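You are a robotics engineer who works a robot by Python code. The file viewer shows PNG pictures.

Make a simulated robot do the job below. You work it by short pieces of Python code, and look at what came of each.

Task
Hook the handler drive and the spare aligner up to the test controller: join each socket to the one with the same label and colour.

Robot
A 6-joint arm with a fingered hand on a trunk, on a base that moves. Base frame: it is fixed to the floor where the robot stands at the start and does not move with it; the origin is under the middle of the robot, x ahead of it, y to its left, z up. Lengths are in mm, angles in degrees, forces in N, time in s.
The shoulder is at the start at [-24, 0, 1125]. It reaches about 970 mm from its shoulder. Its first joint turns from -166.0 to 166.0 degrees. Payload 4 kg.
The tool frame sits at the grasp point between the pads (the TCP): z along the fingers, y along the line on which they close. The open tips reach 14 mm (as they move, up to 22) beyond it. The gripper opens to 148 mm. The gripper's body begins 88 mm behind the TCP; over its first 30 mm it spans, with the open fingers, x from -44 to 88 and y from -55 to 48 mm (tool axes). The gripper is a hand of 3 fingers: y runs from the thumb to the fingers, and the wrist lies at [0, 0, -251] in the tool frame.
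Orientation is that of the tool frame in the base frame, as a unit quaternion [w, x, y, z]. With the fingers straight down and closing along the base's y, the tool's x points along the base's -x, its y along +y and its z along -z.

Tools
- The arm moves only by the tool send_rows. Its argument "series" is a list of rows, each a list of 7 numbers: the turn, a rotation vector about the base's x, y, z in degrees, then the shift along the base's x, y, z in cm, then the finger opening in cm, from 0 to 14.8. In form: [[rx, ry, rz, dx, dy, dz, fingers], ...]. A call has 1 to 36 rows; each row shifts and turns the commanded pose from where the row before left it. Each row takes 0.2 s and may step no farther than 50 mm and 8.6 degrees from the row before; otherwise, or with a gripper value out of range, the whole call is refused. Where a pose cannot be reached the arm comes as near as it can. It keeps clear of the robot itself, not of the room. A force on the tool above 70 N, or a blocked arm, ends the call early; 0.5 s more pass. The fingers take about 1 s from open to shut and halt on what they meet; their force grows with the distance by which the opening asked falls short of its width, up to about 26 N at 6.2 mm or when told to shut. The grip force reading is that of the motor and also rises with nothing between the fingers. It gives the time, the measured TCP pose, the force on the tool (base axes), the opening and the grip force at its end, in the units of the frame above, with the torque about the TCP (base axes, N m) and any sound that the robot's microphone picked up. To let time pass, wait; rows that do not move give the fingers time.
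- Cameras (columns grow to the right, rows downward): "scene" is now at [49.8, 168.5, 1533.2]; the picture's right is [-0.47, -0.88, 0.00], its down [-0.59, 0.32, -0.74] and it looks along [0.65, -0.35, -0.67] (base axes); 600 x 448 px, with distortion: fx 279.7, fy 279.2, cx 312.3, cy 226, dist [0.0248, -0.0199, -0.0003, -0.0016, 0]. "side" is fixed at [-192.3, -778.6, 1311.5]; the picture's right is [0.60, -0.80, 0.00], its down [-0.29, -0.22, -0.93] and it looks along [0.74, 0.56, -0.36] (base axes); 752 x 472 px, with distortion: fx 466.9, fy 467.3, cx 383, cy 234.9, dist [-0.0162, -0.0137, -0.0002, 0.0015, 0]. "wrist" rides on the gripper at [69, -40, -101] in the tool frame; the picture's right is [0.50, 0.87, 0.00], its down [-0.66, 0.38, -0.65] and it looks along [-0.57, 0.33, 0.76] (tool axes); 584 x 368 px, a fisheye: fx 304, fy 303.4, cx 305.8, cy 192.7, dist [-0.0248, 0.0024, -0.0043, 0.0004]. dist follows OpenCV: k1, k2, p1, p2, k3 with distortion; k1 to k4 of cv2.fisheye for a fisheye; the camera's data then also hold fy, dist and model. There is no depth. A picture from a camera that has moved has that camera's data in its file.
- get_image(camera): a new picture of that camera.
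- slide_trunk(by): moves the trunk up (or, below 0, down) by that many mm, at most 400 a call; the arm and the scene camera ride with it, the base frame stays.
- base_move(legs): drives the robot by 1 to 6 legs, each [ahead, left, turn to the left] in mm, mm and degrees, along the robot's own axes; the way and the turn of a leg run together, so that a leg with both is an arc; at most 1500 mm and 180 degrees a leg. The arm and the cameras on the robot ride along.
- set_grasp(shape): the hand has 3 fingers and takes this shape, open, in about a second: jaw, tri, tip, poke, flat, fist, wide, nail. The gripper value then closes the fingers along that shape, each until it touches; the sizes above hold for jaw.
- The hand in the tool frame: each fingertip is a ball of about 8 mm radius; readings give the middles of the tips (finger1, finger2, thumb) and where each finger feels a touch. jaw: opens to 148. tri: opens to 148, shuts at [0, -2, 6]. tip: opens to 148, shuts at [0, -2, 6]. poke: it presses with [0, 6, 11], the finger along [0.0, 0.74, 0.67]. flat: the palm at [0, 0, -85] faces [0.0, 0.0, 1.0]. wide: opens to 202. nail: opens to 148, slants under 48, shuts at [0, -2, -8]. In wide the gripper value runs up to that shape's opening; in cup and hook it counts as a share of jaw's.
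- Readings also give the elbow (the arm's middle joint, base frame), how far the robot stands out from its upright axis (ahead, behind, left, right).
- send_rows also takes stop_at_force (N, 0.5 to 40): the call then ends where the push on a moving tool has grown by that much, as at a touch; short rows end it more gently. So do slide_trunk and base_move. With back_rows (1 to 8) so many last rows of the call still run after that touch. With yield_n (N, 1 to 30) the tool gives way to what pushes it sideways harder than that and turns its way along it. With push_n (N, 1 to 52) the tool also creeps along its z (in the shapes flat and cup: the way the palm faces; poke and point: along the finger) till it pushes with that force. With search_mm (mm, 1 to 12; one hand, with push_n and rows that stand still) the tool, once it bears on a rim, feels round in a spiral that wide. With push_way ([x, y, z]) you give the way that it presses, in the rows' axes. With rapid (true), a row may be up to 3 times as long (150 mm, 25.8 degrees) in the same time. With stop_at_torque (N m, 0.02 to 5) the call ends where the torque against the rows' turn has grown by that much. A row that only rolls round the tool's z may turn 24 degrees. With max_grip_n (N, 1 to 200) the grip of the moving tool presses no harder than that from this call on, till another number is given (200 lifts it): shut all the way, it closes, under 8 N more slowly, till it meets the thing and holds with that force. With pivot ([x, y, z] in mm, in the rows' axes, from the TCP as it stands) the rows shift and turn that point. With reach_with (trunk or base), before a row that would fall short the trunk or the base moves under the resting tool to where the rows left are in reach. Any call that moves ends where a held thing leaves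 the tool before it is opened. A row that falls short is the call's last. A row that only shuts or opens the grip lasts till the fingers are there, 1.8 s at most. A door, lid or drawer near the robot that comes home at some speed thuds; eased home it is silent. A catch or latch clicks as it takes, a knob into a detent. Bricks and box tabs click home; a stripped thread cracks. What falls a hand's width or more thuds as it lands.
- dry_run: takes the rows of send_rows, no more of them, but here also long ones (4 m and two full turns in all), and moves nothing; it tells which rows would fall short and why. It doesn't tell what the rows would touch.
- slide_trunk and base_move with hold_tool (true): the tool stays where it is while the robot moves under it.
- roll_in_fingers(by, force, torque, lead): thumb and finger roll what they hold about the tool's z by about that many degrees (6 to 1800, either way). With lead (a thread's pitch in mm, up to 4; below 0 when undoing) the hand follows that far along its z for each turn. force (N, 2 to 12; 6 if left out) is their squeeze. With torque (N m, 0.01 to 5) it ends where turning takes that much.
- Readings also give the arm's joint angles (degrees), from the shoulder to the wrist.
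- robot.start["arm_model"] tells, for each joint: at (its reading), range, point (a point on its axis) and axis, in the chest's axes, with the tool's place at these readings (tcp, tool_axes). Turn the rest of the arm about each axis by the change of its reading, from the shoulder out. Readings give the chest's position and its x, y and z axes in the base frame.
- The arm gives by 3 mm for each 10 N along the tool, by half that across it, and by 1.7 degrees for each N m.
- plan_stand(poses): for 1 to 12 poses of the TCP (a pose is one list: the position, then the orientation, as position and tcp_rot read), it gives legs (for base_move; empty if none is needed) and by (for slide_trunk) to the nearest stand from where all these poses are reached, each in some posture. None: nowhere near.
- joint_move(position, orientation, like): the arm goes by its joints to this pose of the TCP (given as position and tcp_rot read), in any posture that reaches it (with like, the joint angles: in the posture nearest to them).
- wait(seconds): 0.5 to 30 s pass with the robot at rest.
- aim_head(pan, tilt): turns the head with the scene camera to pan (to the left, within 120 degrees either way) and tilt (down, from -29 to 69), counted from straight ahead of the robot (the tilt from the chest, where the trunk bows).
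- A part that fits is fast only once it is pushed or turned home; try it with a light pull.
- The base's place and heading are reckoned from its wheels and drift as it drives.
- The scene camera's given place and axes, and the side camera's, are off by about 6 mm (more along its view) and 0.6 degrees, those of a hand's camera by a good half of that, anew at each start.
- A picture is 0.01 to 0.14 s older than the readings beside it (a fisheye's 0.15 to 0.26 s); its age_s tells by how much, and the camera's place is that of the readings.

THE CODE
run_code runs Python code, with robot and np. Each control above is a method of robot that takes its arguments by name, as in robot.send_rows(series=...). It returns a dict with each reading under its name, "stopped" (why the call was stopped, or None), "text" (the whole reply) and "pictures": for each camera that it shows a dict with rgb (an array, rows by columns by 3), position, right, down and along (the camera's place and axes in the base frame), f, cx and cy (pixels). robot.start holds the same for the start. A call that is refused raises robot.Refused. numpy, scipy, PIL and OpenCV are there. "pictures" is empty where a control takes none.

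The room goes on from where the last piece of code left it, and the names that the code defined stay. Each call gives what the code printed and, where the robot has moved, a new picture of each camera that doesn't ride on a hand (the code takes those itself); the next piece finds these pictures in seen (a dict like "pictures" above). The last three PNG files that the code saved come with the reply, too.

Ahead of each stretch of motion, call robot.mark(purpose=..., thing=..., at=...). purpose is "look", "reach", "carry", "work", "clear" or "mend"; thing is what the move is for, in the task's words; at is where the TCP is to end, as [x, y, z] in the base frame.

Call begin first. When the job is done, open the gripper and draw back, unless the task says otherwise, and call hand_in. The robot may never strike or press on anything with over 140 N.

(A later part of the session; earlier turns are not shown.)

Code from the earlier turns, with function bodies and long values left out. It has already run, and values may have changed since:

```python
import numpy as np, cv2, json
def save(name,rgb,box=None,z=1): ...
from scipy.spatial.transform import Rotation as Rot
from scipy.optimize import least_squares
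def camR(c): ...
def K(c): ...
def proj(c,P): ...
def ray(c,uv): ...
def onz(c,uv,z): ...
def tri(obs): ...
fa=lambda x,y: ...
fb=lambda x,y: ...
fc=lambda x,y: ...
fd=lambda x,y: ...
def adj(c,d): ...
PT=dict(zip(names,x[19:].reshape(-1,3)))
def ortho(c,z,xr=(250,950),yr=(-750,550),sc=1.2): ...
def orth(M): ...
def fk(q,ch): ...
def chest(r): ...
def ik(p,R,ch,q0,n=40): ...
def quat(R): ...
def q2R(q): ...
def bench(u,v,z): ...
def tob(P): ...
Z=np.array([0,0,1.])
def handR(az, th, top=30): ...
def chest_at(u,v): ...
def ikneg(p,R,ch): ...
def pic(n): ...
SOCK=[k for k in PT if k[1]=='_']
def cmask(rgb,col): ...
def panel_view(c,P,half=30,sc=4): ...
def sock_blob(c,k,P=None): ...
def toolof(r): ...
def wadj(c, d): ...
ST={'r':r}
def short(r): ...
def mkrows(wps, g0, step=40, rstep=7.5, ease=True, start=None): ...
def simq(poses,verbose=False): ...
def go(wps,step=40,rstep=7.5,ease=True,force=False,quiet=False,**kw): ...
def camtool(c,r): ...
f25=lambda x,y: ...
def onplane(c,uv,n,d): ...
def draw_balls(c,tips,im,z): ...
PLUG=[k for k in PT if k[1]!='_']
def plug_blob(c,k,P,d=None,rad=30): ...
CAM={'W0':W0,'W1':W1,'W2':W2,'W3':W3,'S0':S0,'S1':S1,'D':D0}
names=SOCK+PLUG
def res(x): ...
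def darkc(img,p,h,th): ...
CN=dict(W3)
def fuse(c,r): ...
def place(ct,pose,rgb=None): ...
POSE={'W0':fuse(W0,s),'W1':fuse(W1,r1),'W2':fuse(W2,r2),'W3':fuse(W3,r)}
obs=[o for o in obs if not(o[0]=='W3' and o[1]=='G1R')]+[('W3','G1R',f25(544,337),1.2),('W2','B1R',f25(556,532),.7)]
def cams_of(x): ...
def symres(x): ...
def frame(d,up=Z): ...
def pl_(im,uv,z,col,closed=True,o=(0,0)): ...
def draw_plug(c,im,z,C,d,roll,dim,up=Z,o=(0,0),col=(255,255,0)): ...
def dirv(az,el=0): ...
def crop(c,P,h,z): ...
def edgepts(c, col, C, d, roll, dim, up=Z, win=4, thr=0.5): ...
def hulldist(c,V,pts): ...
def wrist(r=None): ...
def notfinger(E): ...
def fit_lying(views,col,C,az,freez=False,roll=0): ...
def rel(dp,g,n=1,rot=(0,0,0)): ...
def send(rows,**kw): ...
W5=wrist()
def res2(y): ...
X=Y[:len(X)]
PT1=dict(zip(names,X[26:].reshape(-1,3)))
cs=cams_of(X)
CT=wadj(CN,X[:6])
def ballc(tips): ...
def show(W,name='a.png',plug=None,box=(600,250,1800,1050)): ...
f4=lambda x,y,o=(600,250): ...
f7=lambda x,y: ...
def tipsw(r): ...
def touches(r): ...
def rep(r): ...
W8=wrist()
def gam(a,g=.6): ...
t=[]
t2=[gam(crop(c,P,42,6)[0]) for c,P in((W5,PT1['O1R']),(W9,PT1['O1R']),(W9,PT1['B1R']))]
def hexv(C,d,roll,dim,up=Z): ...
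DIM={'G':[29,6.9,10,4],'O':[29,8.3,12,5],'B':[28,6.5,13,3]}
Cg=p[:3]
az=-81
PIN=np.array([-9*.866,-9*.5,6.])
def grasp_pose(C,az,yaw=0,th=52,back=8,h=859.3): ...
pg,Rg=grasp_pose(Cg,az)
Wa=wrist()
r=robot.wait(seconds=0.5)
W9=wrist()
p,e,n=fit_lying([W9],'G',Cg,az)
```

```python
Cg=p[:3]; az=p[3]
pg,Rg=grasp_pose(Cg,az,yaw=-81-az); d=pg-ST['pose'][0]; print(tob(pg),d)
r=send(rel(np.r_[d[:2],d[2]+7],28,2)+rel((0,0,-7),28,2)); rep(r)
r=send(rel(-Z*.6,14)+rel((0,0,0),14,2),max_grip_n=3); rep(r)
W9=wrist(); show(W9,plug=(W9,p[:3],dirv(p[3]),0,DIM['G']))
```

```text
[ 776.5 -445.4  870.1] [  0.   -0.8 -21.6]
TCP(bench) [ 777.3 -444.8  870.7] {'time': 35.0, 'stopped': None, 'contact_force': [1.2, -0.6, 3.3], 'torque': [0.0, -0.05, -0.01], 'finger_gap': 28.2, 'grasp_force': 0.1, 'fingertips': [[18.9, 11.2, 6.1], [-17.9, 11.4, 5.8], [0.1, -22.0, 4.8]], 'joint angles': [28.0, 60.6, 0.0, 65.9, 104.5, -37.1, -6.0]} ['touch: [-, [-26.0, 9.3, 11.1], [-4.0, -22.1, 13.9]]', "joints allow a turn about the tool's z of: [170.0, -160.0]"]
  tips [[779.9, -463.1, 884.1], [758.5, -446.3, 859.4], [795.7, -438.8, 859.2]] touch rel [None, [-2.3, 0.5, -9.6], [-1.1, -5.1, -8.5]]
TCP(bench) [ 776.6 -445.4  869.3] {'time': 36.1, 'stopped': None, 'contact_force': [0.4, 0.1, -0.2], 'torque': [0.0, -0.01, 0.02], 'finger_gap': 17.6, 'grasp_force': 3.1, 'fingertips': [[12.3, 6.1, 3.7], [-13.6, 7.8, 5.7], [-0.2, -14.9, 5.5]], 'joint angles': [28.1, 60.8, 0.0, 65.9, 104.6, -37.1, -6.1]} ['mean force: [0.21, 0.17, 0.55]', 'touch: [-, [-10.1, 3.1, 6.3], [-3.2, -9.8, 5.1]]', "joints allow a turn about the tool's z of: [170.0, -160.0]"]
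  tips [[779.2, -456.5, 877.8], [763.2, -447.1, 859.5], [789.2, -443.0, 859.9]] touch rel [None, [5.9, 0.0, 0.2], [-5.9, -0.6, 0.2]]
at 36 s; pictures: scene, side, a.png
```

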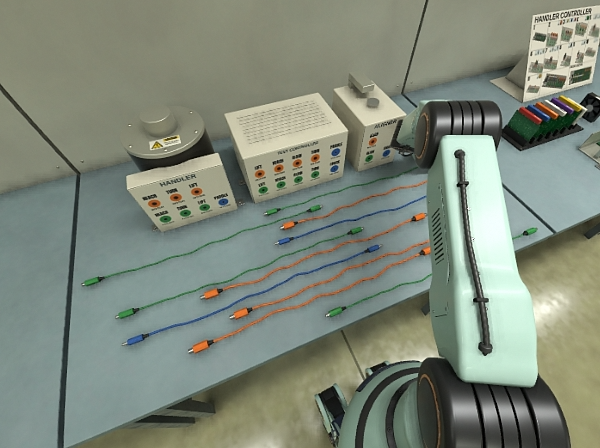

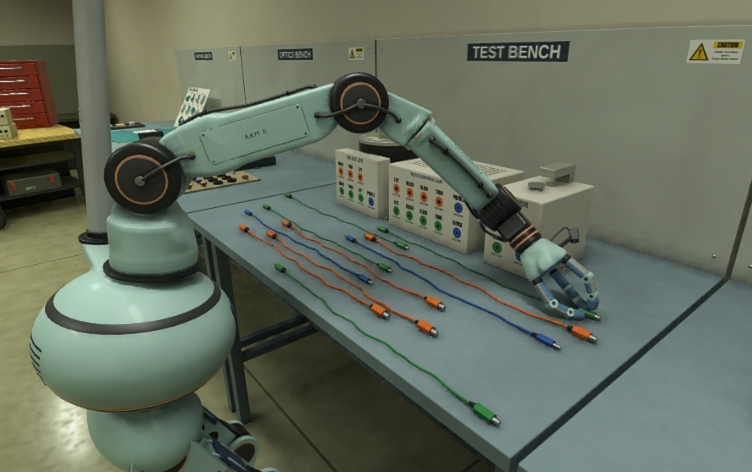

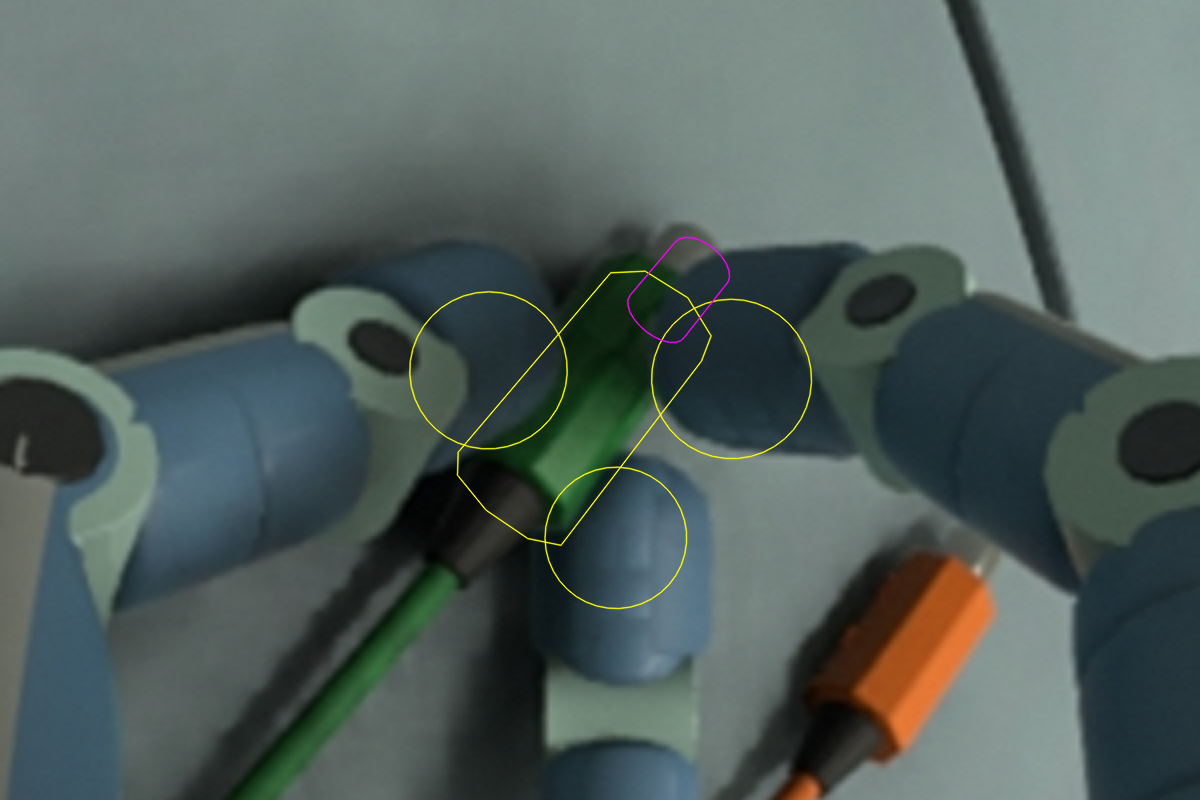

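```python
robot.mark(purpose='carry',thing='green lead for ALIGN',at=[float(a) for a in PT1['A_g']-bench(25,0,0)])
r=send(rel(Z*8,14,2)+rel(Z*36,14,3)+rel((0,0,0),14)); rep(r)
W9=wrist(); show(W9); D7=pic('side'); save('b.png',D7['rgb'],(480,190,620,340),7)
```

```text
TCP(bench) [ 776.  -446.   912.4] {'time': 37.5, 'stopped': None, 'contact_force': [0.6, -0.2, -0.6], 'torque': [0.0, 0.01, -0.01], 'finger_gap': 16.0, 'grasp_force': 3.3, 'fingertips': [[10.8, 6.0, 4.3], [-13.6, 7.8, 5.7], [-0.6, -15.2, 5.5]], 'joint angles': [28.3, 56.1, 0.0, 67.6, 108.2, -37.7, -10.9]} ['touch: [-, [-11.2, 1.6, 6.2], [-2.6, -9.4, 5.2]]', "joints allow a turn about the tool's z of: [180.0, -160.0]"]
  tips [[777.9, -456.8, 919.4], [762.6, -447.7, 902.6], [788.7, -443.3, 902.7]] touch rel [None, [6.5, 1.3, -1.1], [-5.9, -1.4, 1.1]]
at 38 s; pictures: scene, side, a.png, b.png
```

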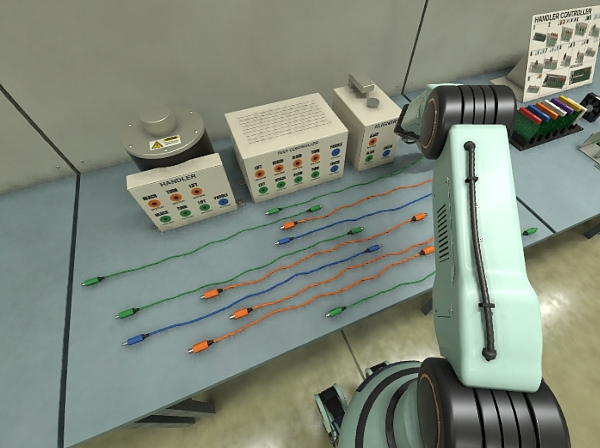

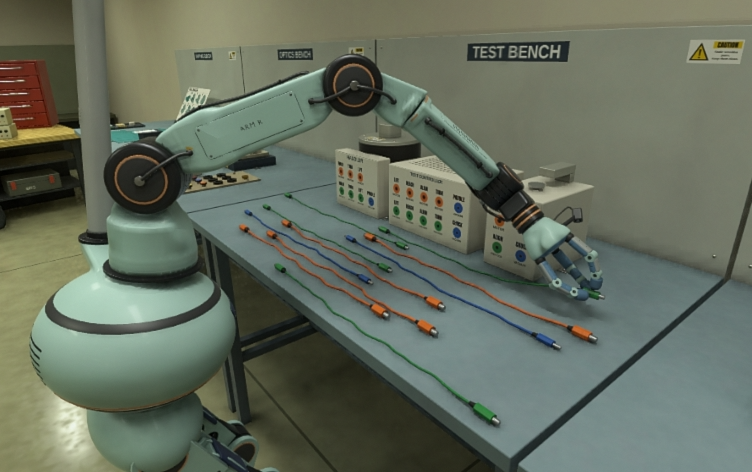

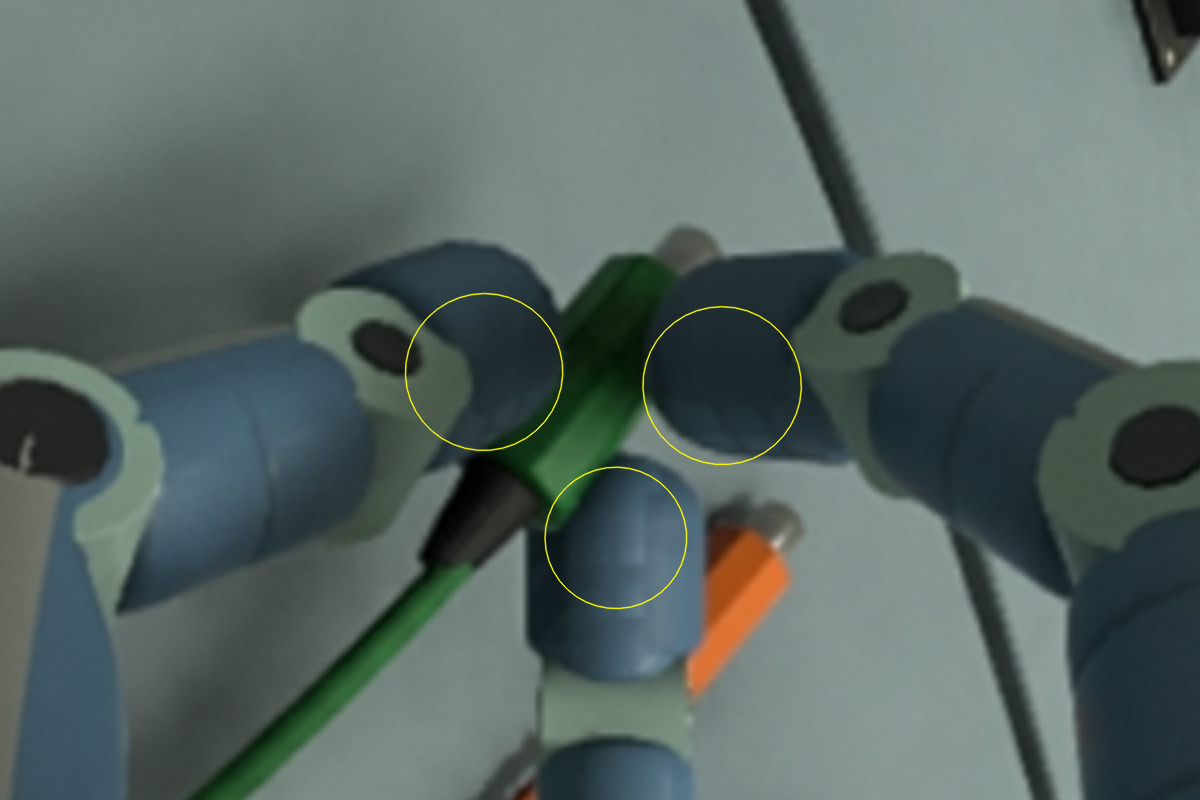

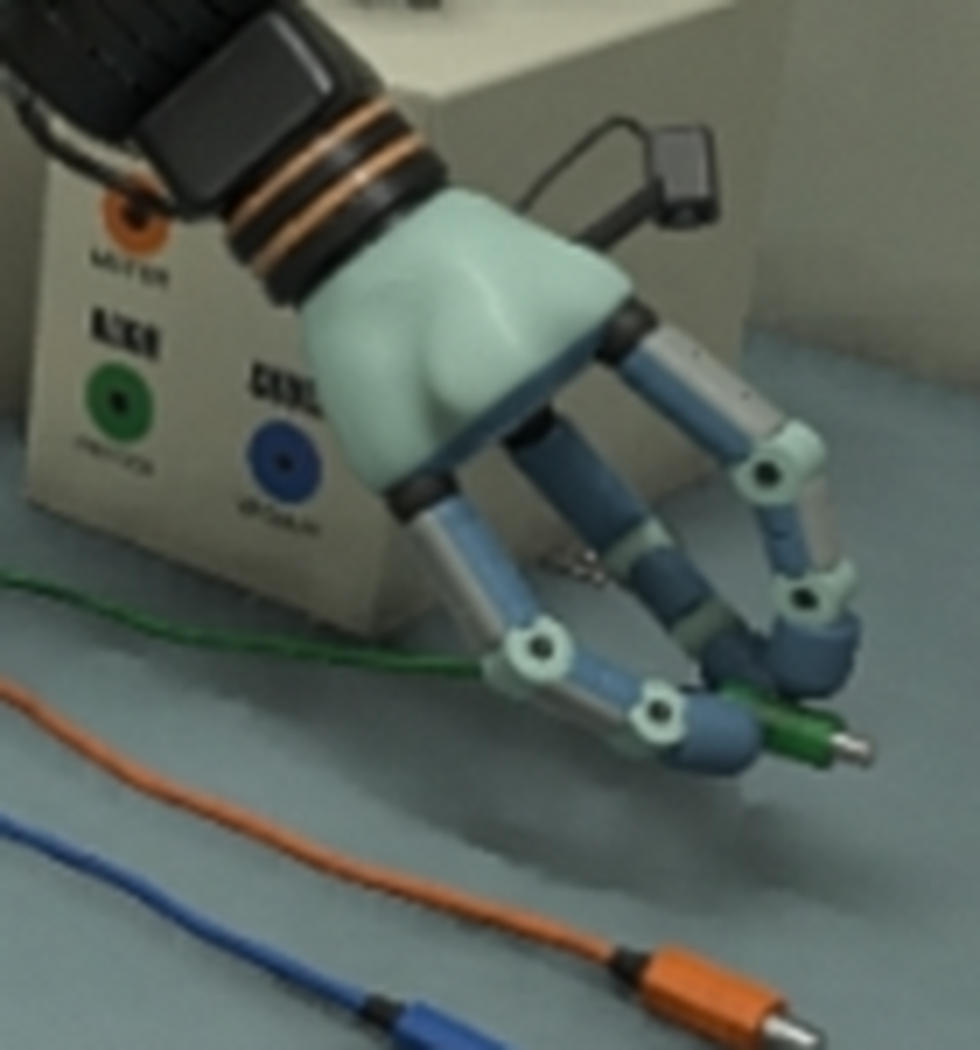

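```python
LAT=np.array([.5,-.866,0]); TOP=np.array([.866,.5,0]); ZT=np.array([0,0,1.])
def dtool(th,yaw=0):
    t=np.radians(th);y=np.radians(yaw); return (ZT*np.sin(t)+TOP*np.cos(t))*np.cos(y)+LAT*np.sin(y)
def uptool(th): t=np.radians(th); return TOP*np.sin(t)-ZT*np.cos(t)
def ctool(W): o=dict(CT); o['rgb']=W['rgb']; return o
def fit_held(W,col,h0,sig=(3,3),drawto=None):
    # h: forward, lateral, upward offset of the body's centre from the pinch; pitch, yaw, roll
    c=ctool(W); pin=W['tips'][1:].mean(0); dim=DIM[col]; up=uptool(52)
    def unpack(h):
        d=dtool(h[3],h[4]); dd,aa,bb=frame(d,up); return pin+dd*h[0]+aa*h[1]+bb*h[2],d
    h=np.array(h0,float)
    for win in(7,4,3):
        C,d=unpack(h); E=edgepts(c,col,C,d,h[5],dim,up,win=win); E=E[notfinger(E)]
        # drop points on the boot's side of the rear face
        uvb=proj(c,[C-d*dim[0]/2,C-d*(dim[0]/2+12)]); ab=uvb[1]-uvb[0]; t=np.clip((E[:,:2]-uvb[0])@ab/(ab@ab),0,1)
        E=E[np.linalg.norm(E[:,:2]-uvb[0]-t[:,None]*ab,axis=1)>dim[1]*.85*CT['f']/np.linalg.norm(C-CT['position'])]
        def f(h):
            C,d=unpack(h); return np.r_[hulldist(c,hexv(C,d,h[5],dim,up),E[:,:2])/.7,h[1]/.4,(h[2]-h0[2])/2,(h[0]-h0[0])/4,(h[3]-h0[3])/sig[0],(h[4]-h0[4])/sig[1],h[5]/6]
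        so=least_squares(f,h,loss='soft_l1' if win>5 else 'cauchy'); h=so.x
    C,d=unpack(h); H={'h':h,'C':C,'d':d,'col':col,'tip':C+d*(dim[0]/2+dim[2]),'front':C+d*dim[0]/2,'E':E}
    print('held',h,'n',len(E),'res',np.median(np.abs(so.fun[:len(E)])).round(2)); return H
def show_held(W,H,name='a.png',extra=None,box=(900,280,1600,900),z=4,g=.7):
    im=gam(cv2.resize(W['rgb'],None,fx=z,fy=z,interpolation=cv2.INTER_CUBIC),g); draw_plug(CT,im,z,H['C'],H['d'],H['h'][5],DIM[H['col']],uptool(52))
    for e in H['E']: cv2.circle(im,tuple(np.round((e[:2]+.5)*z-.5).astype(int).tolist()),1,(255,0,0),-1)
    if extra: extra(im,z)
    save(name,im,box,1.5 if box and box[2]-box[0]<800 else 1)
H=fit_held(W9,'G',[8,0,-2,52,0,0]); show_held(W9,H,'b.png')
def ins_pose(H,S,gap,el=0):
    # hand pose that puts the pin's tip 'gap' in front of socket S, square to the panel
    dd,aa,bb=frame(H['d'],uptool(52)); d2,a2,b2=frame(dirv(0,el)); R=np.c_[d2,a2,b2]@np.c_[dd,aa,bb].T
    return S-bench(gap,0,0)-R@H['tip'],R
pp,Rp=ins_pose(H,PT1['A_g'],30); print(tob(pp))
r=go([(bench(745,-390,935),handR(-58,52),14),(bench(728,-290,935),handR(-25,52),14),(pp,Rp,14),(pp+1e-3,Rp,14)],step=35,rstep=7)
WA=wrist(); save('a.png',WA['rgb'],None,2.5)
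```

```text
held [12.1  0.  -3.9 54.3 -2.2  2.7] n 45 res 0.26
[ 761.  -203.6  910.6]
TCP(bench) [ 761.  -201.9  911.5] {'time': 40.4, 'stopped': None, 'contact_force': [0.4, 0.4, 0.5], 'torque': [0.0, 0.01, 0.01], 'finger_gap': 16.1, 'grasp_force': 2.8, 'fingertips': [[10.8, 6.0, 4.3], [-13.6, 7.8, 5.7], [-0.3, -15.2, 4.9]], 'joint angles': [34.7, 38.5, 0.0, 113.1, -53.3, -41.4, 84.9]} ['touch: [-, [-10.0, 2.1, 5.9], [-3.4, -8.7, 6.4]]', "joints allow a turn about the tool's z of: [80.0, -250.0]"]
at 40 s; pictures: scene, side, b.png, a.png
```

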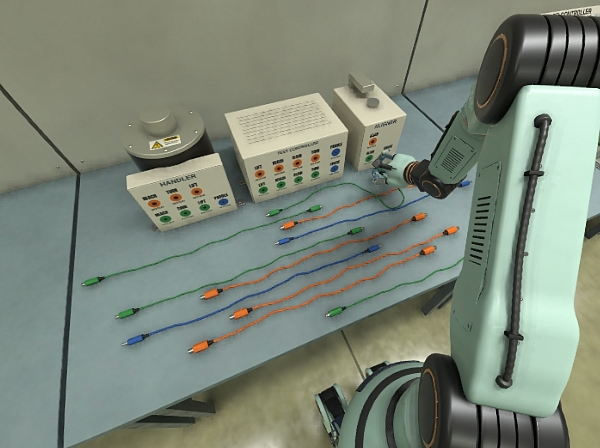

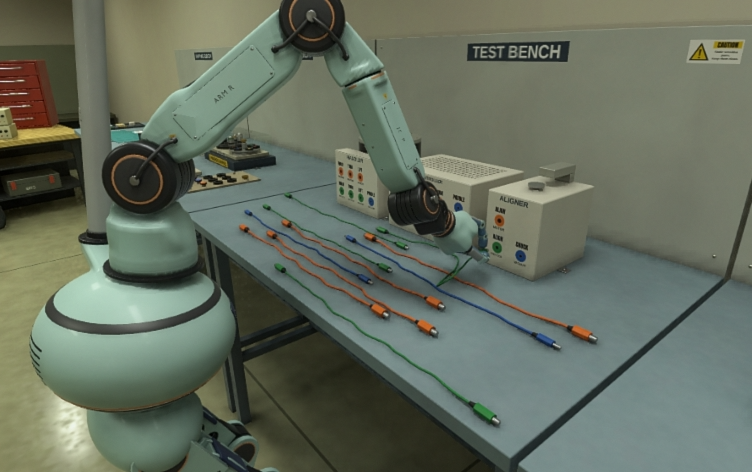

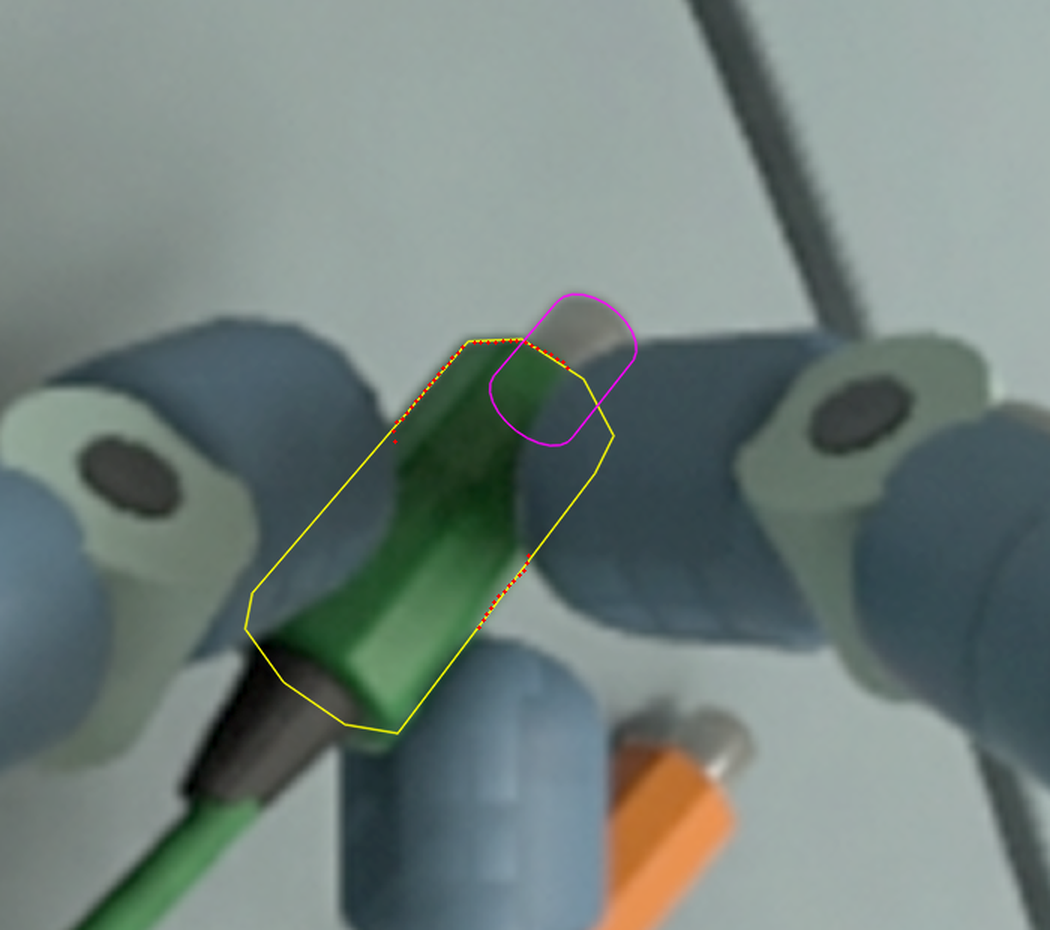

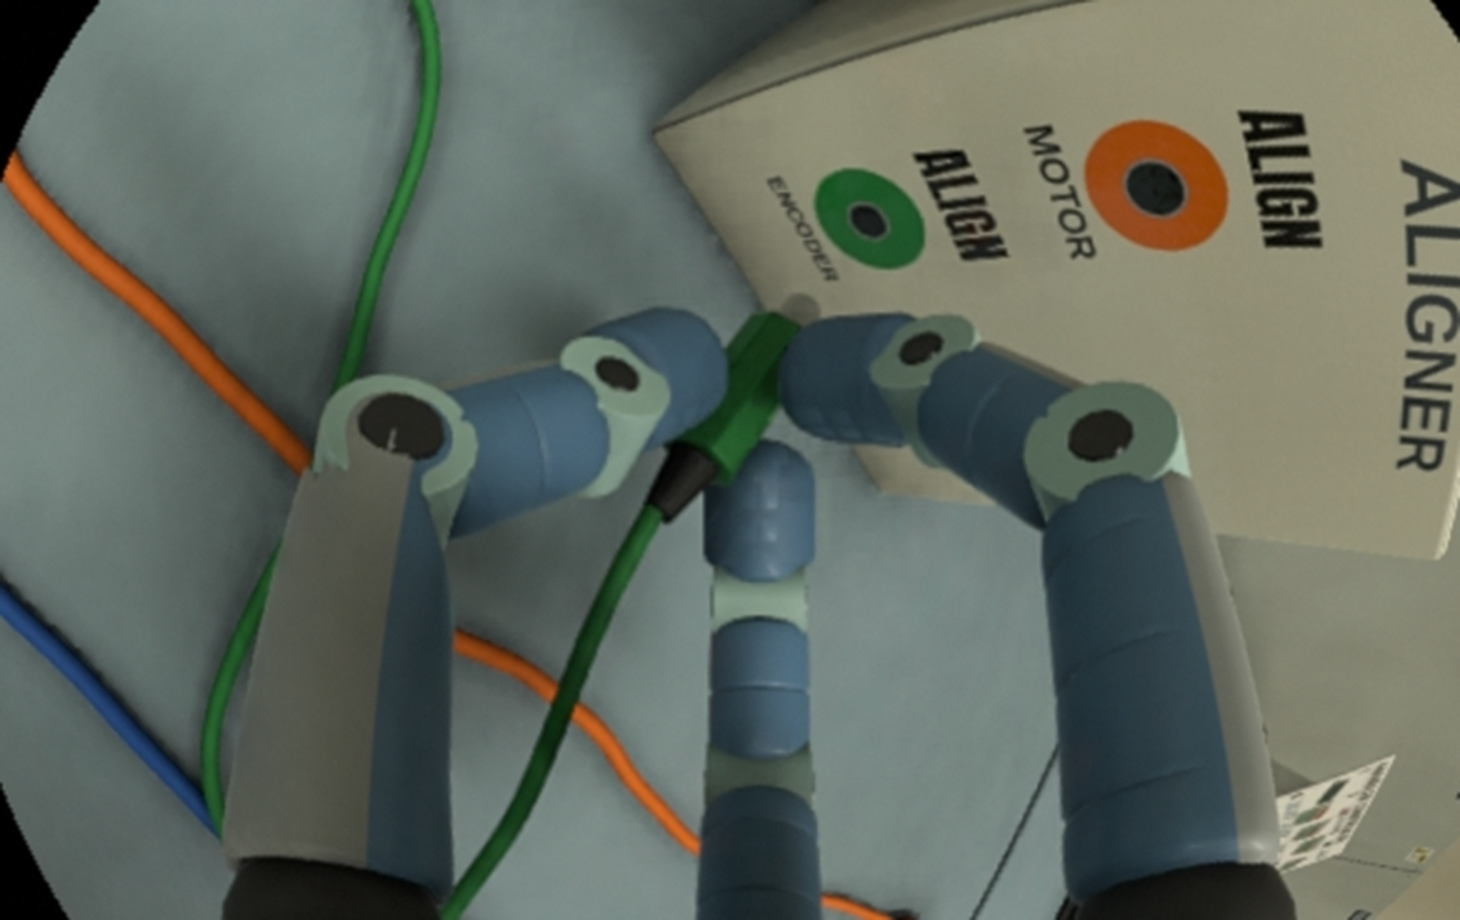

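```python
from scipy.ndimage import map_coordinates
U=bench(1,0,0);V=bench(0,1,0)
def chroma(col_,c):
    return {'g':col_[...,1]-(col_[...,0]+col_[...,2])/2,'o':col_[...,0]-col_[...,2],'b':col_[...,2]-(col_[...,0]+col_[...,1])/2}[c.lower()]
def ring_edges(c,k,P,R0=13.3,win=5):
    img=c['rgb'].astype(float); out=[]; Hh,Ww=img.shape[:2]; m=cmask(c['rgb'],k[2]) if k[2]!='b' else np.clip((chroma(img,'b')/(img.sum(-1)+30)-.08)/.08,0,1)
    for a in np.radians(np.arange(0,360,6)):
        rs=np.arange(R0-win,R0+win+2.5,.1); uv=proj(c,P+rs[:,None]*(np.cos(a)*V+np.sin(a)*Z))
        if uv.min()<2 or uv[:,0].max()>Ww-3 or uv[:,1].max()>Hh-3: continue
        col_=np.stack([map_coordinates(img[...,j],[uv[:,1],uv[:,0]],order=1) for j in range(3)],1); v=map_coordinates(m,[uv[:,1],uv[:,0]],order=1)
        i=np.where((v[:-1]>=.5)&(v[1:]<.5))[0]
        if not len(i): continue
        i=i[0]; px=np.linalg.norm(uv[-1]-uv[0])/len(rs); w_=int(max(12,2.2/px))
        if i+w_>=len(rs) or i-w_<0: continue
        o=col_[i+w_]; inn=col_[i-w_]
        if not(o[0]>o[2]*1.08 and o[0]>o[1]*.97 and o[0]<o[1]*1.15 and o.mean()>45 and v[i-w_]>.7): continue
        t=(col_[i-w_:i+w_+1]-o)@(inn-o)/((inn-o)@(inn-o)); j=np.where((t[:-1]>=.5)&(t[1:]<.5))[0]
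        if len(j)!=1: continue
        j=j[0]; out.append(uv[i-w_+j]+(uv[i-w_+j+1]-uv[i-w_+j])*(t[j]-.5)/(t[j]-t[j+1]))
    return np.array(out).reshape(-1,2)
def panel_xy(c,uv,P):
    d=ray(c,uv); t=((P-c['position'])@U)/(d@U); Q=c['position']+d*t[:,None]-P; return np.c_[Q@V,Q[:,2]]
def ring_fit(c,k,P):
    P=P.copy()
    for win in(6,4):
        E=ring_edges(c,k,P,win=win)
        if len(E)<12: return None
        xy=panel_xy(c,E,P); so=least_squares(lambda p:np.r_[np.linalg.norm(xy-p[:2],axis=1)-p[2],(p[2]-13.3)*.1],[0,0,13.3],loss='cauchy',f_scale=.15)
        P=P+so.x[0]*V+so.x[1]*Z
    return P,so.x[2],E,np.median(np.abs(so.fun))
for k in('A_g','A_o'):
    P,rad,E,e=ring_fit(WA,k,PT1[k]); print(k,tob(P),tob(PT1[k]),round(rad,2),len(E),round(e,2))
for nm in('W0','W1','S1','D'):
    print(nm,[(k,round(b[1],2)) for k in SOCK for b in [ring_fit(cs[nm],k,PT1[k])] if b and len(b[2])>30])
H=fit_held(WA,'G',[10,0,-2.5,52,0,0]); show_held(WA,H,'b.png')
Dc=dict(cs['D']); Dc['rgb']=D7['rgb']; p9,R9=W9['pose']
im,o=crop(Dc,p9+R9@H['C'],22,14); draw_plug(Dc,im,14,p9+R9@H['C'],R9@H['d'],0,DIM['G'],o=o); save('a.png',im)
```

```text
A_g [ 827.5 -199.5  898. ] [ 827.5 -203.9  897. ] 13.48 58 0.12
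A_o [ 827.5 -199.5  963.5] [ 827.5 -203.9  962.2] 13.52 60 0.09
W0 []
W1 []
S1 []
D []
held [12.1 -0.  -4.4 52.8  0.6 -0.5] n 44 res 0.2
at 40 s; pictures: b.png, a.png
```

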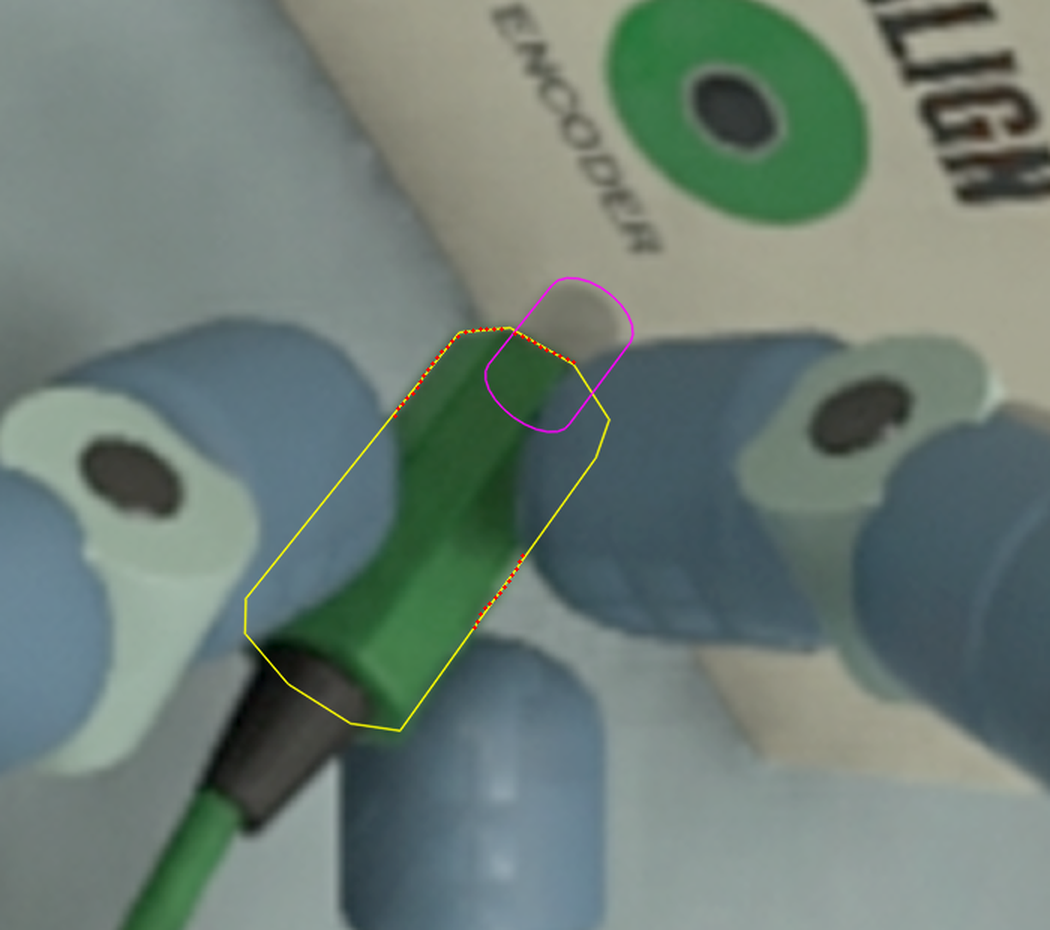

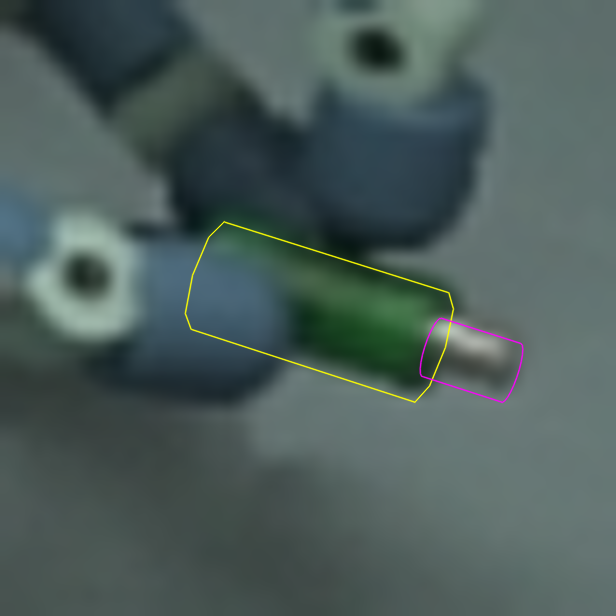

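```python
def dropboot(c,E,C,d,dim):
    uvb=proj(c,[C-d*dim[0]/2,C-d*(dim[0]/2+12)]); ab=uvb[1]-uvb[0]; t=np.clip((E[:,:2]-uvb[0])@ab/(ab@ab),0,1)
    return E[np.linalg.norm(E[:,:2]-uvb[0]-t[:,None]*ab,axis=1)>dim[1]*.9*c['f']/np.linalg.norm(C-c['position'])]
POSE['WA']=WA['pose'];CAM['WA']=WA; POSE['W9']=W9['pose'];CAM['W9']=W9; POSE['W8']=W8['pose'];CAM['W8']=W8
EO=[]
for k,vs in(('G1R',('W2','W4','W5')),('O1R',('W2','W4','W5','W8','W9')),('B1R',('W2',))):
    for nm in vs:
        c=place(CT,POSE[nm],CAM[nm]['rgb'])
        p,e,n=fit_lying([c],k[0],PT1[k],-90); E=edgepts(c,k[0],p[:3],dirv(p[3]),0,DIM[k[0]],win=4); E=dropboot(c,E[notfinger(E)],p[:3],dirv(p[3]),DIM[k[0]]); EO.append((nm,k,E[::2,:2]))
RO=[('WA',k,ring_fit(WA,k,PT1[k])[2][::2]) for k in('A_g','A_o')]
NEAR=['W2','W4','W5','W8','W9','WA','W3']
def res3(y):
    x=y[:len(X)]; ex=y[len(X):]; cs=cams_of(x); P=x[26:].reshape(-1,3); rr=[]
    dp=ex[10:10+3*len(NEAR)].reshape(-1,3); rr+=list(dp.ravel()/.5)
    for nm,d_ in zip(NEAR,dp): cs[nm]['position']=cs[nm]['position']+d_
    for nm in CAM:
        oo=[o for o in obs if o[0]==nm and nm not in('W2',) and not(nm=='W3' and o[1]=='G1R')]
        if oo: rr+=list(((proj(cs[nm],P[[names.index(o[1]) for o in oo]])-np.array([o[2] for o in oo]))/np.array([o[3] for o in oo])[:,None]).ravel())
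    for i,(a,b) in enumerate([(2.2,.25),(4,.4),(4,.4)]): rr+=list(x[6*i:6*i+3]/a)+list(x[6*i+3:6*i+6]/b)
    rr+=list(x[18:21]/[4,4,.4]); dm={c:ex[2*i:2*i+2] for i,c in enumerate('GOB')}
    for k in PLUG: rr.append((P[names.index(k),2]-x[21]-dm[k[0]][1])/0.3)
    rr.append((x[21]-850.3)/.7)
    for k in SOCK:
        p=P[names.index(k)]; b=tob(p); rr.append((b[0]-x[22]-x[23]*b[1]/1000)/.2); rr.append((p[2]-(x[24] if PT[k][2]<930 else x[25]))/.2)
    for nm,k,E in EO: rr+=list(hulldist(cs[nm],hexv(P[names.index(k)],dirv(ex[6+'GOB'.index(k[0])]),0,dm[k[0]]),E)/.7)
    for nm,k,E in RO: rr+=list((np.linalg.norm(panel_xy(cs[nm],E,P[names.index(k)]),axis=1)-ex[9])/.3)
    return np.r_[rr,symres(x)]
y0=np.r_[X,29,6.9,29,8.3,28,6.5,-90,-90,-92,13.4,np.zeros(3*len(NEAR))]
sol=least_squares(res3,y0,loss='soft_l1',max_nfev=25)
Y=sol.x; X=Y[:len(X)]; ex=Y[len(X):]; print(np.round(X[:18].reshape(3,6),2).tolist(),np.round(X[18:26],2).tolist(),np.sqrt(np.mean(sol.fun**2)),np.round(ex,2).tolist())
cov=np.linalg.inv(sol.jac.T@sol.jac); print(np.round(np.sqrt(np.diag(cov))[:6],2).tolist(),symres(X))
PT1=dict(zip(names,X[26:].reshape(-1,3)))
for k,v in PT1.items(): print(k,tob(v),end='; ')
cs=cams_of(X); CT=wadj(CN,X[:6])
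for i,c in enumerate('GOB'): DIM[c][:2]=ex[2*i:2*i+2]
WA.update(place(CT,WA['pose'])); WA['rgb']=CAM['WA']['rgb']
print(CAM['WA'] is WA)
```

```text
[[0.25, 0.9, 6.25, -0.49, 0.36, -0.22], [1.06, -2.57, 6.48, -0.08, 0.31, 0.34], [3.28, 3.88, -0.68, 0.12, 0.26, 0.34]] [0.73, 0.5, 0.01, 850.58, 827.83, 1.18, 897.73, 963.08] 0.6719727754962002 [29.71, 6.69, 29.0, 8.25, 27.89, 5.72, -90.35, -89.71, -91.57, 13.54, 0.38, -0.12, -0.12, -0.5, 0.25, 0.95, -0.2, 0.38, 0.16, -0.33, -3.88, 0.9, 1.07, 0.1, -0.86, -0.01, -1.83, -0.28, 0.32, -0.03, -0.24]
[0.24, 0.7, 0.88, 0.1, 0.08, 0.07] [-0.1  0.5  0.6  0.1  0.3  0.   0.2  0.9  0.  -0.6 -1.2]
H_oR [828.3 424.3 963.1]; H_oT [828.3 372.4 963.1]; H_oL [828.2 320.2 963.1]; H_gR [828.3 424.4 897.8]; H_gT [828.3 372.3 897.7]; H_gL [828.2 320.2 897.8]; H_bP [828.2 267.9 897.7]; C_oL [828.  150.8 963.1]; C_oR [827.9  95.7 963. ]; C_oA [827.8  40.7 963. ]; C_bP [827.7 -79.8 963.1]; C_gL [828.  150.8 897.7]; C_gR [827.9  95.7 897.7]; C_gA [827.9  40.6 897.7]; C_bC [827.8 -79.7 897.8]; A_o [ 827.6 -202.6  963.2]; A_g [ 827.6 -202.6  897.6]; A_bC [ 827.5 -266.7  897.7]; C_oT [827.8 -14.5 963.1]; C_gT [827.8 -14.6 897.7]; G1L [773.6 152.5 857.2]; G1R [ 771.6 -447.4  857.4]; G2L [736.3 625.  857.3]; G2R [735.5  25.  857.3]; O1L [706.8 117.4 858.8]; O1R [ 706.1 -482.7  858.6]; B1L [664.  147.4 856.3]; B1R [ 641.4 -453.1  856.4]; G3L [617.8 550.  857.2]; G3R [617.1 -48.5 857.2]; O2L [588.2 360.1 858.8]; O2R [ 586.4 -240.3  858.8]; B2L [548.5 535.2 856.3]; B2R [547.3 -66.3 856.3]; O3L [513.9 306.4 858.8]; O3R [ 511.6 -294.6  858.9]; O4L [477.1 404.8 858.8]; O4R [ 484.5 -196.   858.9]; G4L [431.6 101.5 857.3]; G4R [ 424.  -499.4  857.3]; True
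at 40 s; pictures: none, as the robot has not moved
```

```python
r=robot.wait(seconds=0.5); ST['r']=r; short(r)
WA=wrist(); print(tob(WA['pose'][0]))
for k in('A_g','A_o'):
    P,rad,E,e=ring_fit(WA,k,PT1[k]); print(k,tob(P),tob(PT1[k]),round(rad,2),len(E),round(e,2))
H=fit_held(WA,'G',[10,0,-2.5,52,0,0]); show_held(WA,H,'b.png')
```

```text
TCP(bench) [ 761.  -202.1  911.5] {'time': 40.9, 'stopped': None, 'contact_force': [0.3, -0.5, -0.1], 'torque': [0.05, 0.01, 0.0], 'finger_gap': 16.1, 'grasp_force': 3.3, 'fingertips': [[10.8, 6.0, 4.3], [-13.6, 7.8, 5.7], [-0.3, -15.2, 4.9]], 'joint angles': [34.8, 38.5, 0.0, 113.0, -53.4, -41.5, 85.0]} ['mean force: [0.22, -0.16, 0.09]', 'touch: [-, [-10.7, 2.1, 6.2], [-3.3, -9.2, 6.2]]']
[ 760.6 -202.9  912.1]
A_g [ 827.6 -204.7  896.8] [ 827.6 -202.6  897.6] 13.76 56 0.04
A_o [ 827.6 -204.6  963. ] [ 827.6 -202.6  963.2] 13.78 60 0.02
held [ 9.5 -0.  -2.4 52.5  1.5 -1.4] n 43 res 0.13
at 41 s; pictures: scene, side, b.png
```

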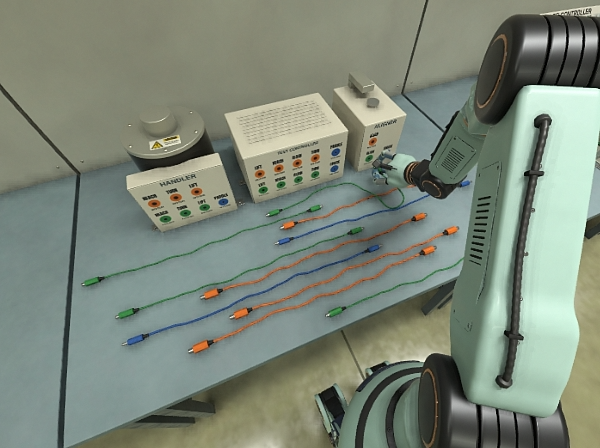

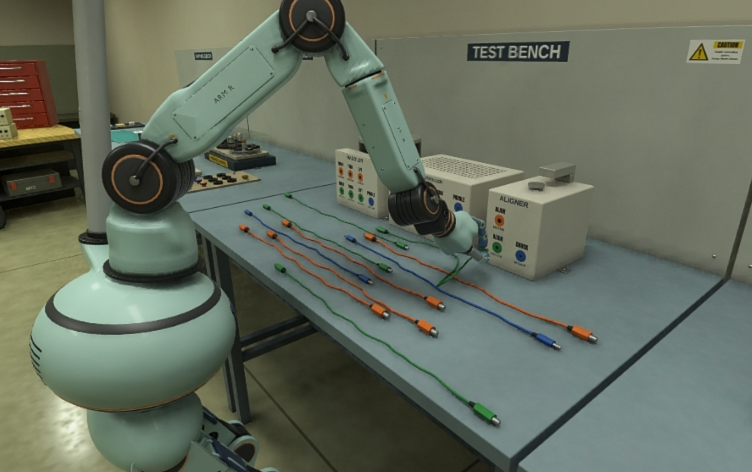

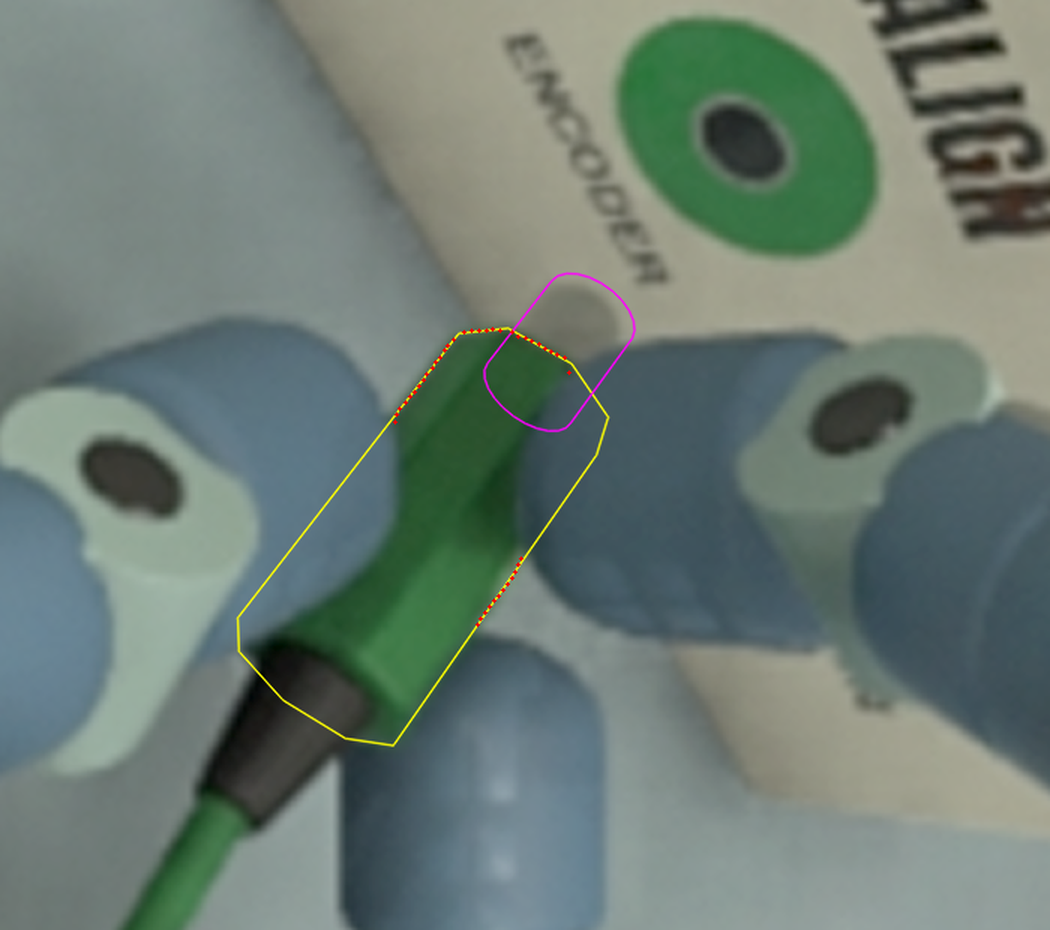

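```python
POSE['WA']=WA['pose'];CAM['WA']=WA
EO=[e for e in EO if e[0]!='W8']
RO=[('WA',k,ring_fit(WA,k,PT1[k])[2][::2]) for k in('A_g','A_o')]
SG=np.array([[1.5],[1.5],[.5],[.5],[1.],[.5],[.5]]); Eh=H['E'][:,:2]; tipsA=WA['tips']
def res4(y):
    rr=res3(y[:-6]); ex=y[len(X):]; n=3*len(NEAR); rr[:n]=(ex[10:10+n].reshape(-1,3)/SG).ravel(); h=y[-6:]
    up=uptool(52); d=dtool(h[3],h[4]); dd,aa,bb=frame(d,up); C=tipsA[1:].mean(0)+dd*h[0]+aa*h[1]+bb*h[2]
    return np.r_[rr,(y[25]-y[24]-65)/.1,hulldist(wadj(CN,y[:6]),hexv(C,d,h[5],ex[0:2],up),Eh)/.7,h[1]/.4,(h[2]+2.4)/.7,(h[3]-52)/2,h[4]/2,h[5]/4]
sol=least_squares(res4,np.r_[Y,H['h']],loss='soft_l1',max_nfev=25)
Y=sol.x[:-6]; X=Y[:len(X)]; ex=Y[len(X):]; print(np.round(X[:18].reshape(3,6),2).tolist(),np.round(X[18:26],2).tolist(),np.sqrt(np.mean(sol.fun**2)),np.round(ex,2).tolist(),sol.x[-6:])
PT1=dict(zip(names,X[26:].reshape(-1,3)))
for k,v in PT1.items(): print(k,tob(v),end='; ')
cs=cams_of(X); CT=wadj(CN,X[:6])
for i,c in enumerate('GOB'): DIM[c][:2]=ex[2*i:2*i+2]
DIM['B'][1]=6.3; DIM['G'][2:]=[9.5,3.9]; RR=ex[9]
WA=wrist()
def sock_locate(W,k,ks=None,verbose=True):
    # shift of the panel (bench axes) that best fits the visible rings of the same box
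    ks=ks or [j for j in SOCK if j[0]==k[0] and np.linalg.norm(PT1[j]-PT1[k])<125]; data=[]
    for j in ks:
        b=ring_fit(W,j,PT1[j])
        if b and len(b[2])>=20 and b[3]<.25 and abs(b[1]-RR)<.8: data.append((j,b[2]))
    if not data: print('no rings'); return PT1[k].copy()
    f=lambda t:np.concatenate([(np.linalg.norm(panel_xy(W,E,PT1[j]+bench(*t)),axis=1)-RR)/.25 for j,E in data]+[[t[0]/1.0]])
    so=least_squares(f,np.zeros(3),loss='soft_l1'); P=PT1[k]+bench(*so.x)
    own=[E for j,E in data if j==k]
    if own and len(own[0])>=25:
        xy=panel_xy(W,own[0],P); s2=least_squares(lambda p:np.linalg.norm(xy-p,axis=1)-RR,[0,0],loss='cauchy',f_scale=.15); P=P+s2.x[0]*V+s2.x[1]*Z
    if verbose: print('rings',[(j,len(E)) for j,E in data],'shift',so.x,'socket',tob(P))
    return P
S=sock_locate(WA,'A_g'); H=fit_held(WA,'G',[9.5,0,-2.4,52,0,0])
p_,R_=WA['pose']; print('tip-socket',tob(p_+R_@H['tip']-S),'axis',tob(R_@H['d'])*57.3)
```

```text
[[0.26, 0.21, 5.91, -0.45, 0.33, -0.27], [2.65, -1.94, 7.21, -0.05, 0.29, 0.28], [4.75, 4.28, -0.9, 0.13, 0.2, 0.29]] [0.65, 0.47, 0.02, 850.77, 826.87, -0.27, 898.12, 963.17] 0.5042785849994216 [29.75, 6.69, 29.17, 8.2, 28.27, 5.71, -90.28, -89.74, -91.52, 13.61, -0.07, -0.53, -0.2, -0.76, 0.1, 1.16, -0.48, 0.22, 0.32, -0.0, -0.0, 0.0, 1.12, 0.07, -0.47, 0.34, -0.29, -0.22, 0.21, -0.09, -0.11] [10.4  0.2 -2.8 52.8  2.  -1.1]
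H_oR [826.8 422.9 963.2]; H_oT [826.8 371.2 963.2]; H_oL [826.8 319.  963.2]; H_gR [826.7 423.  898.1]; H_gT [826.8 371.  898.1]; H_gL [826.8 319.  898.1]; H_bP [826.8 266.8 898.1]; C_oL [826.8 150.  963.2]; C_oR [826.9  94.9 963.1]; C_oA [826.8  40.  963.1]; C_bP [826.9 -80.4 963.2]; C_gL [826.8 149.9 898.1]; C_gR [826.8  94.9 898.1]; C_gA [826.9  39.8 898.1]; C_bC [826.9 -80.3 898.1]; A_o [ 826.9 -203.3  963.3]; A_g [ 826.8 -203.3  897.9]; A_bC [ 826.9 -267.4  898.1]; C_oT [826.9 -15.2 963.2]; C_gT [826.9 -15.3 898.1]; G1L [772.6 151.5 857.4]; G1R [ 772.1 -448.   857.6]; G2L [734.7 623.1 857.4]; G2R [734.7  24.1 857.5]; O1L [706.  116.5 859. ]; O1R [ 706.6 -483.3  858.8]; B1L [663.1 146.4 856.5]; B1R [ 641.9 -453.7  856.5]; G3L [616.4 548.2 857.4]; G3R [616.6 -49.5 857.4]; O2L [587.2 358.6 859. ]; O2R [ 586.1 -241.2  859. ]; B2L [547.2 533.3 856.5]; B2R [546.8 -67.2 856.5]; O3L [513. 305. 859.]; O3R [ 511.5 -295.5  859. ]; O4L [476.1 403.1 859. ]; O4R [ 484.3 -196.9  859.1]; G4L [431.  100.3 857.4]; G4R [ 424.4 -500.3  857.5]; rings [('A_o', 60), ('A_g', 58)] shift [-0.5  0.2  0.2] socket [ 826.4 -203.1  898.2]
held [10.7  0.1 -3.2 53.3  1.3 -4.5] n 43 res 0.18
tip-socket [-30.9   2.2   1.9] axis [57.2  3.5  1. ]
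at 41 s; pictures: none, as the robot has not moved
```

```python
def delta_rows(pose_from,pose_to,g,n):
    rv=np.degrees(Rot.from_matrix(pose_to[1]@pose_from[1].T).as_rotvec()); return rel(pose_to[0]-pose_from[0],g,n,rv)
def still(g,n=2): return rel((0,0,0),g,n)
r=send(delta_rows(WA['pose'],ins_pose(H,S,4),14,3)+still(14))
WB=wrist(); S2=sock_locate(WB,'A_g'); H=fit_held(WB,'G',H['h']*[1,0,1,1,1,0])
def report(W,H,S):
    p_,R_=W['pose']; print('tip-socket',tob(p_+R_@H['tip']-S),'axis',tob(R_@H['d'])*57.3)
def ringdraw(W,S):
    def f(im,z):
        an=np.linspace(0,2*np.pi,50)
        for rad in(RR,4.2): pl_(im,proj(W,S+rad*(np.cos(an)[:,None]*V+np.sin(an)[:,None]*Z)),z,(0,255,255))
    return f
report(WB,H,S2); show_held(WB,H,'b.png',ringdraw(WB,S2))
```

```text
TCP(bench) [ 789.  -202.1  911.1] {'time': 42.0, 'stopped': None, 'contact_force': [0.5, -0.7, -0.2], 'torque': [0.0, -0.01, 0.01], 'finger_gap': 16.1, 'grasp_force': 2.9, 'fingertips': [[10.8, 6.0, 4.3], [-13.6, 7.8, 5.7], [-0.3, -15.2, 4.9]], 'joint angles': [31.8, 39.6, 0.0, 109.0, -49.8, -36.4, 87.5]} ['mean force: [0.21, -0.46, -0.13]', 'touch: [-, [-9.9, 2.4, 5.7], [-2.1, -9.0, 5.6]]', "joints allow a turn about the tool's z of: [80.0, -260.0]"]
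rings [('A_o', 60), ('A_g', 27)] shift [-0.5  1.1  1.1] socket [ 826.3 -202.3  899. ]
held [11.1  0.  -3.2 53.7  1.  -0.9] n 35 res 0.28
tip-socket [-2.6 -0.6 -1.1] axis [57.3 -0.  -0.4]
at 42 s; pictures: scene, side, b.png
```

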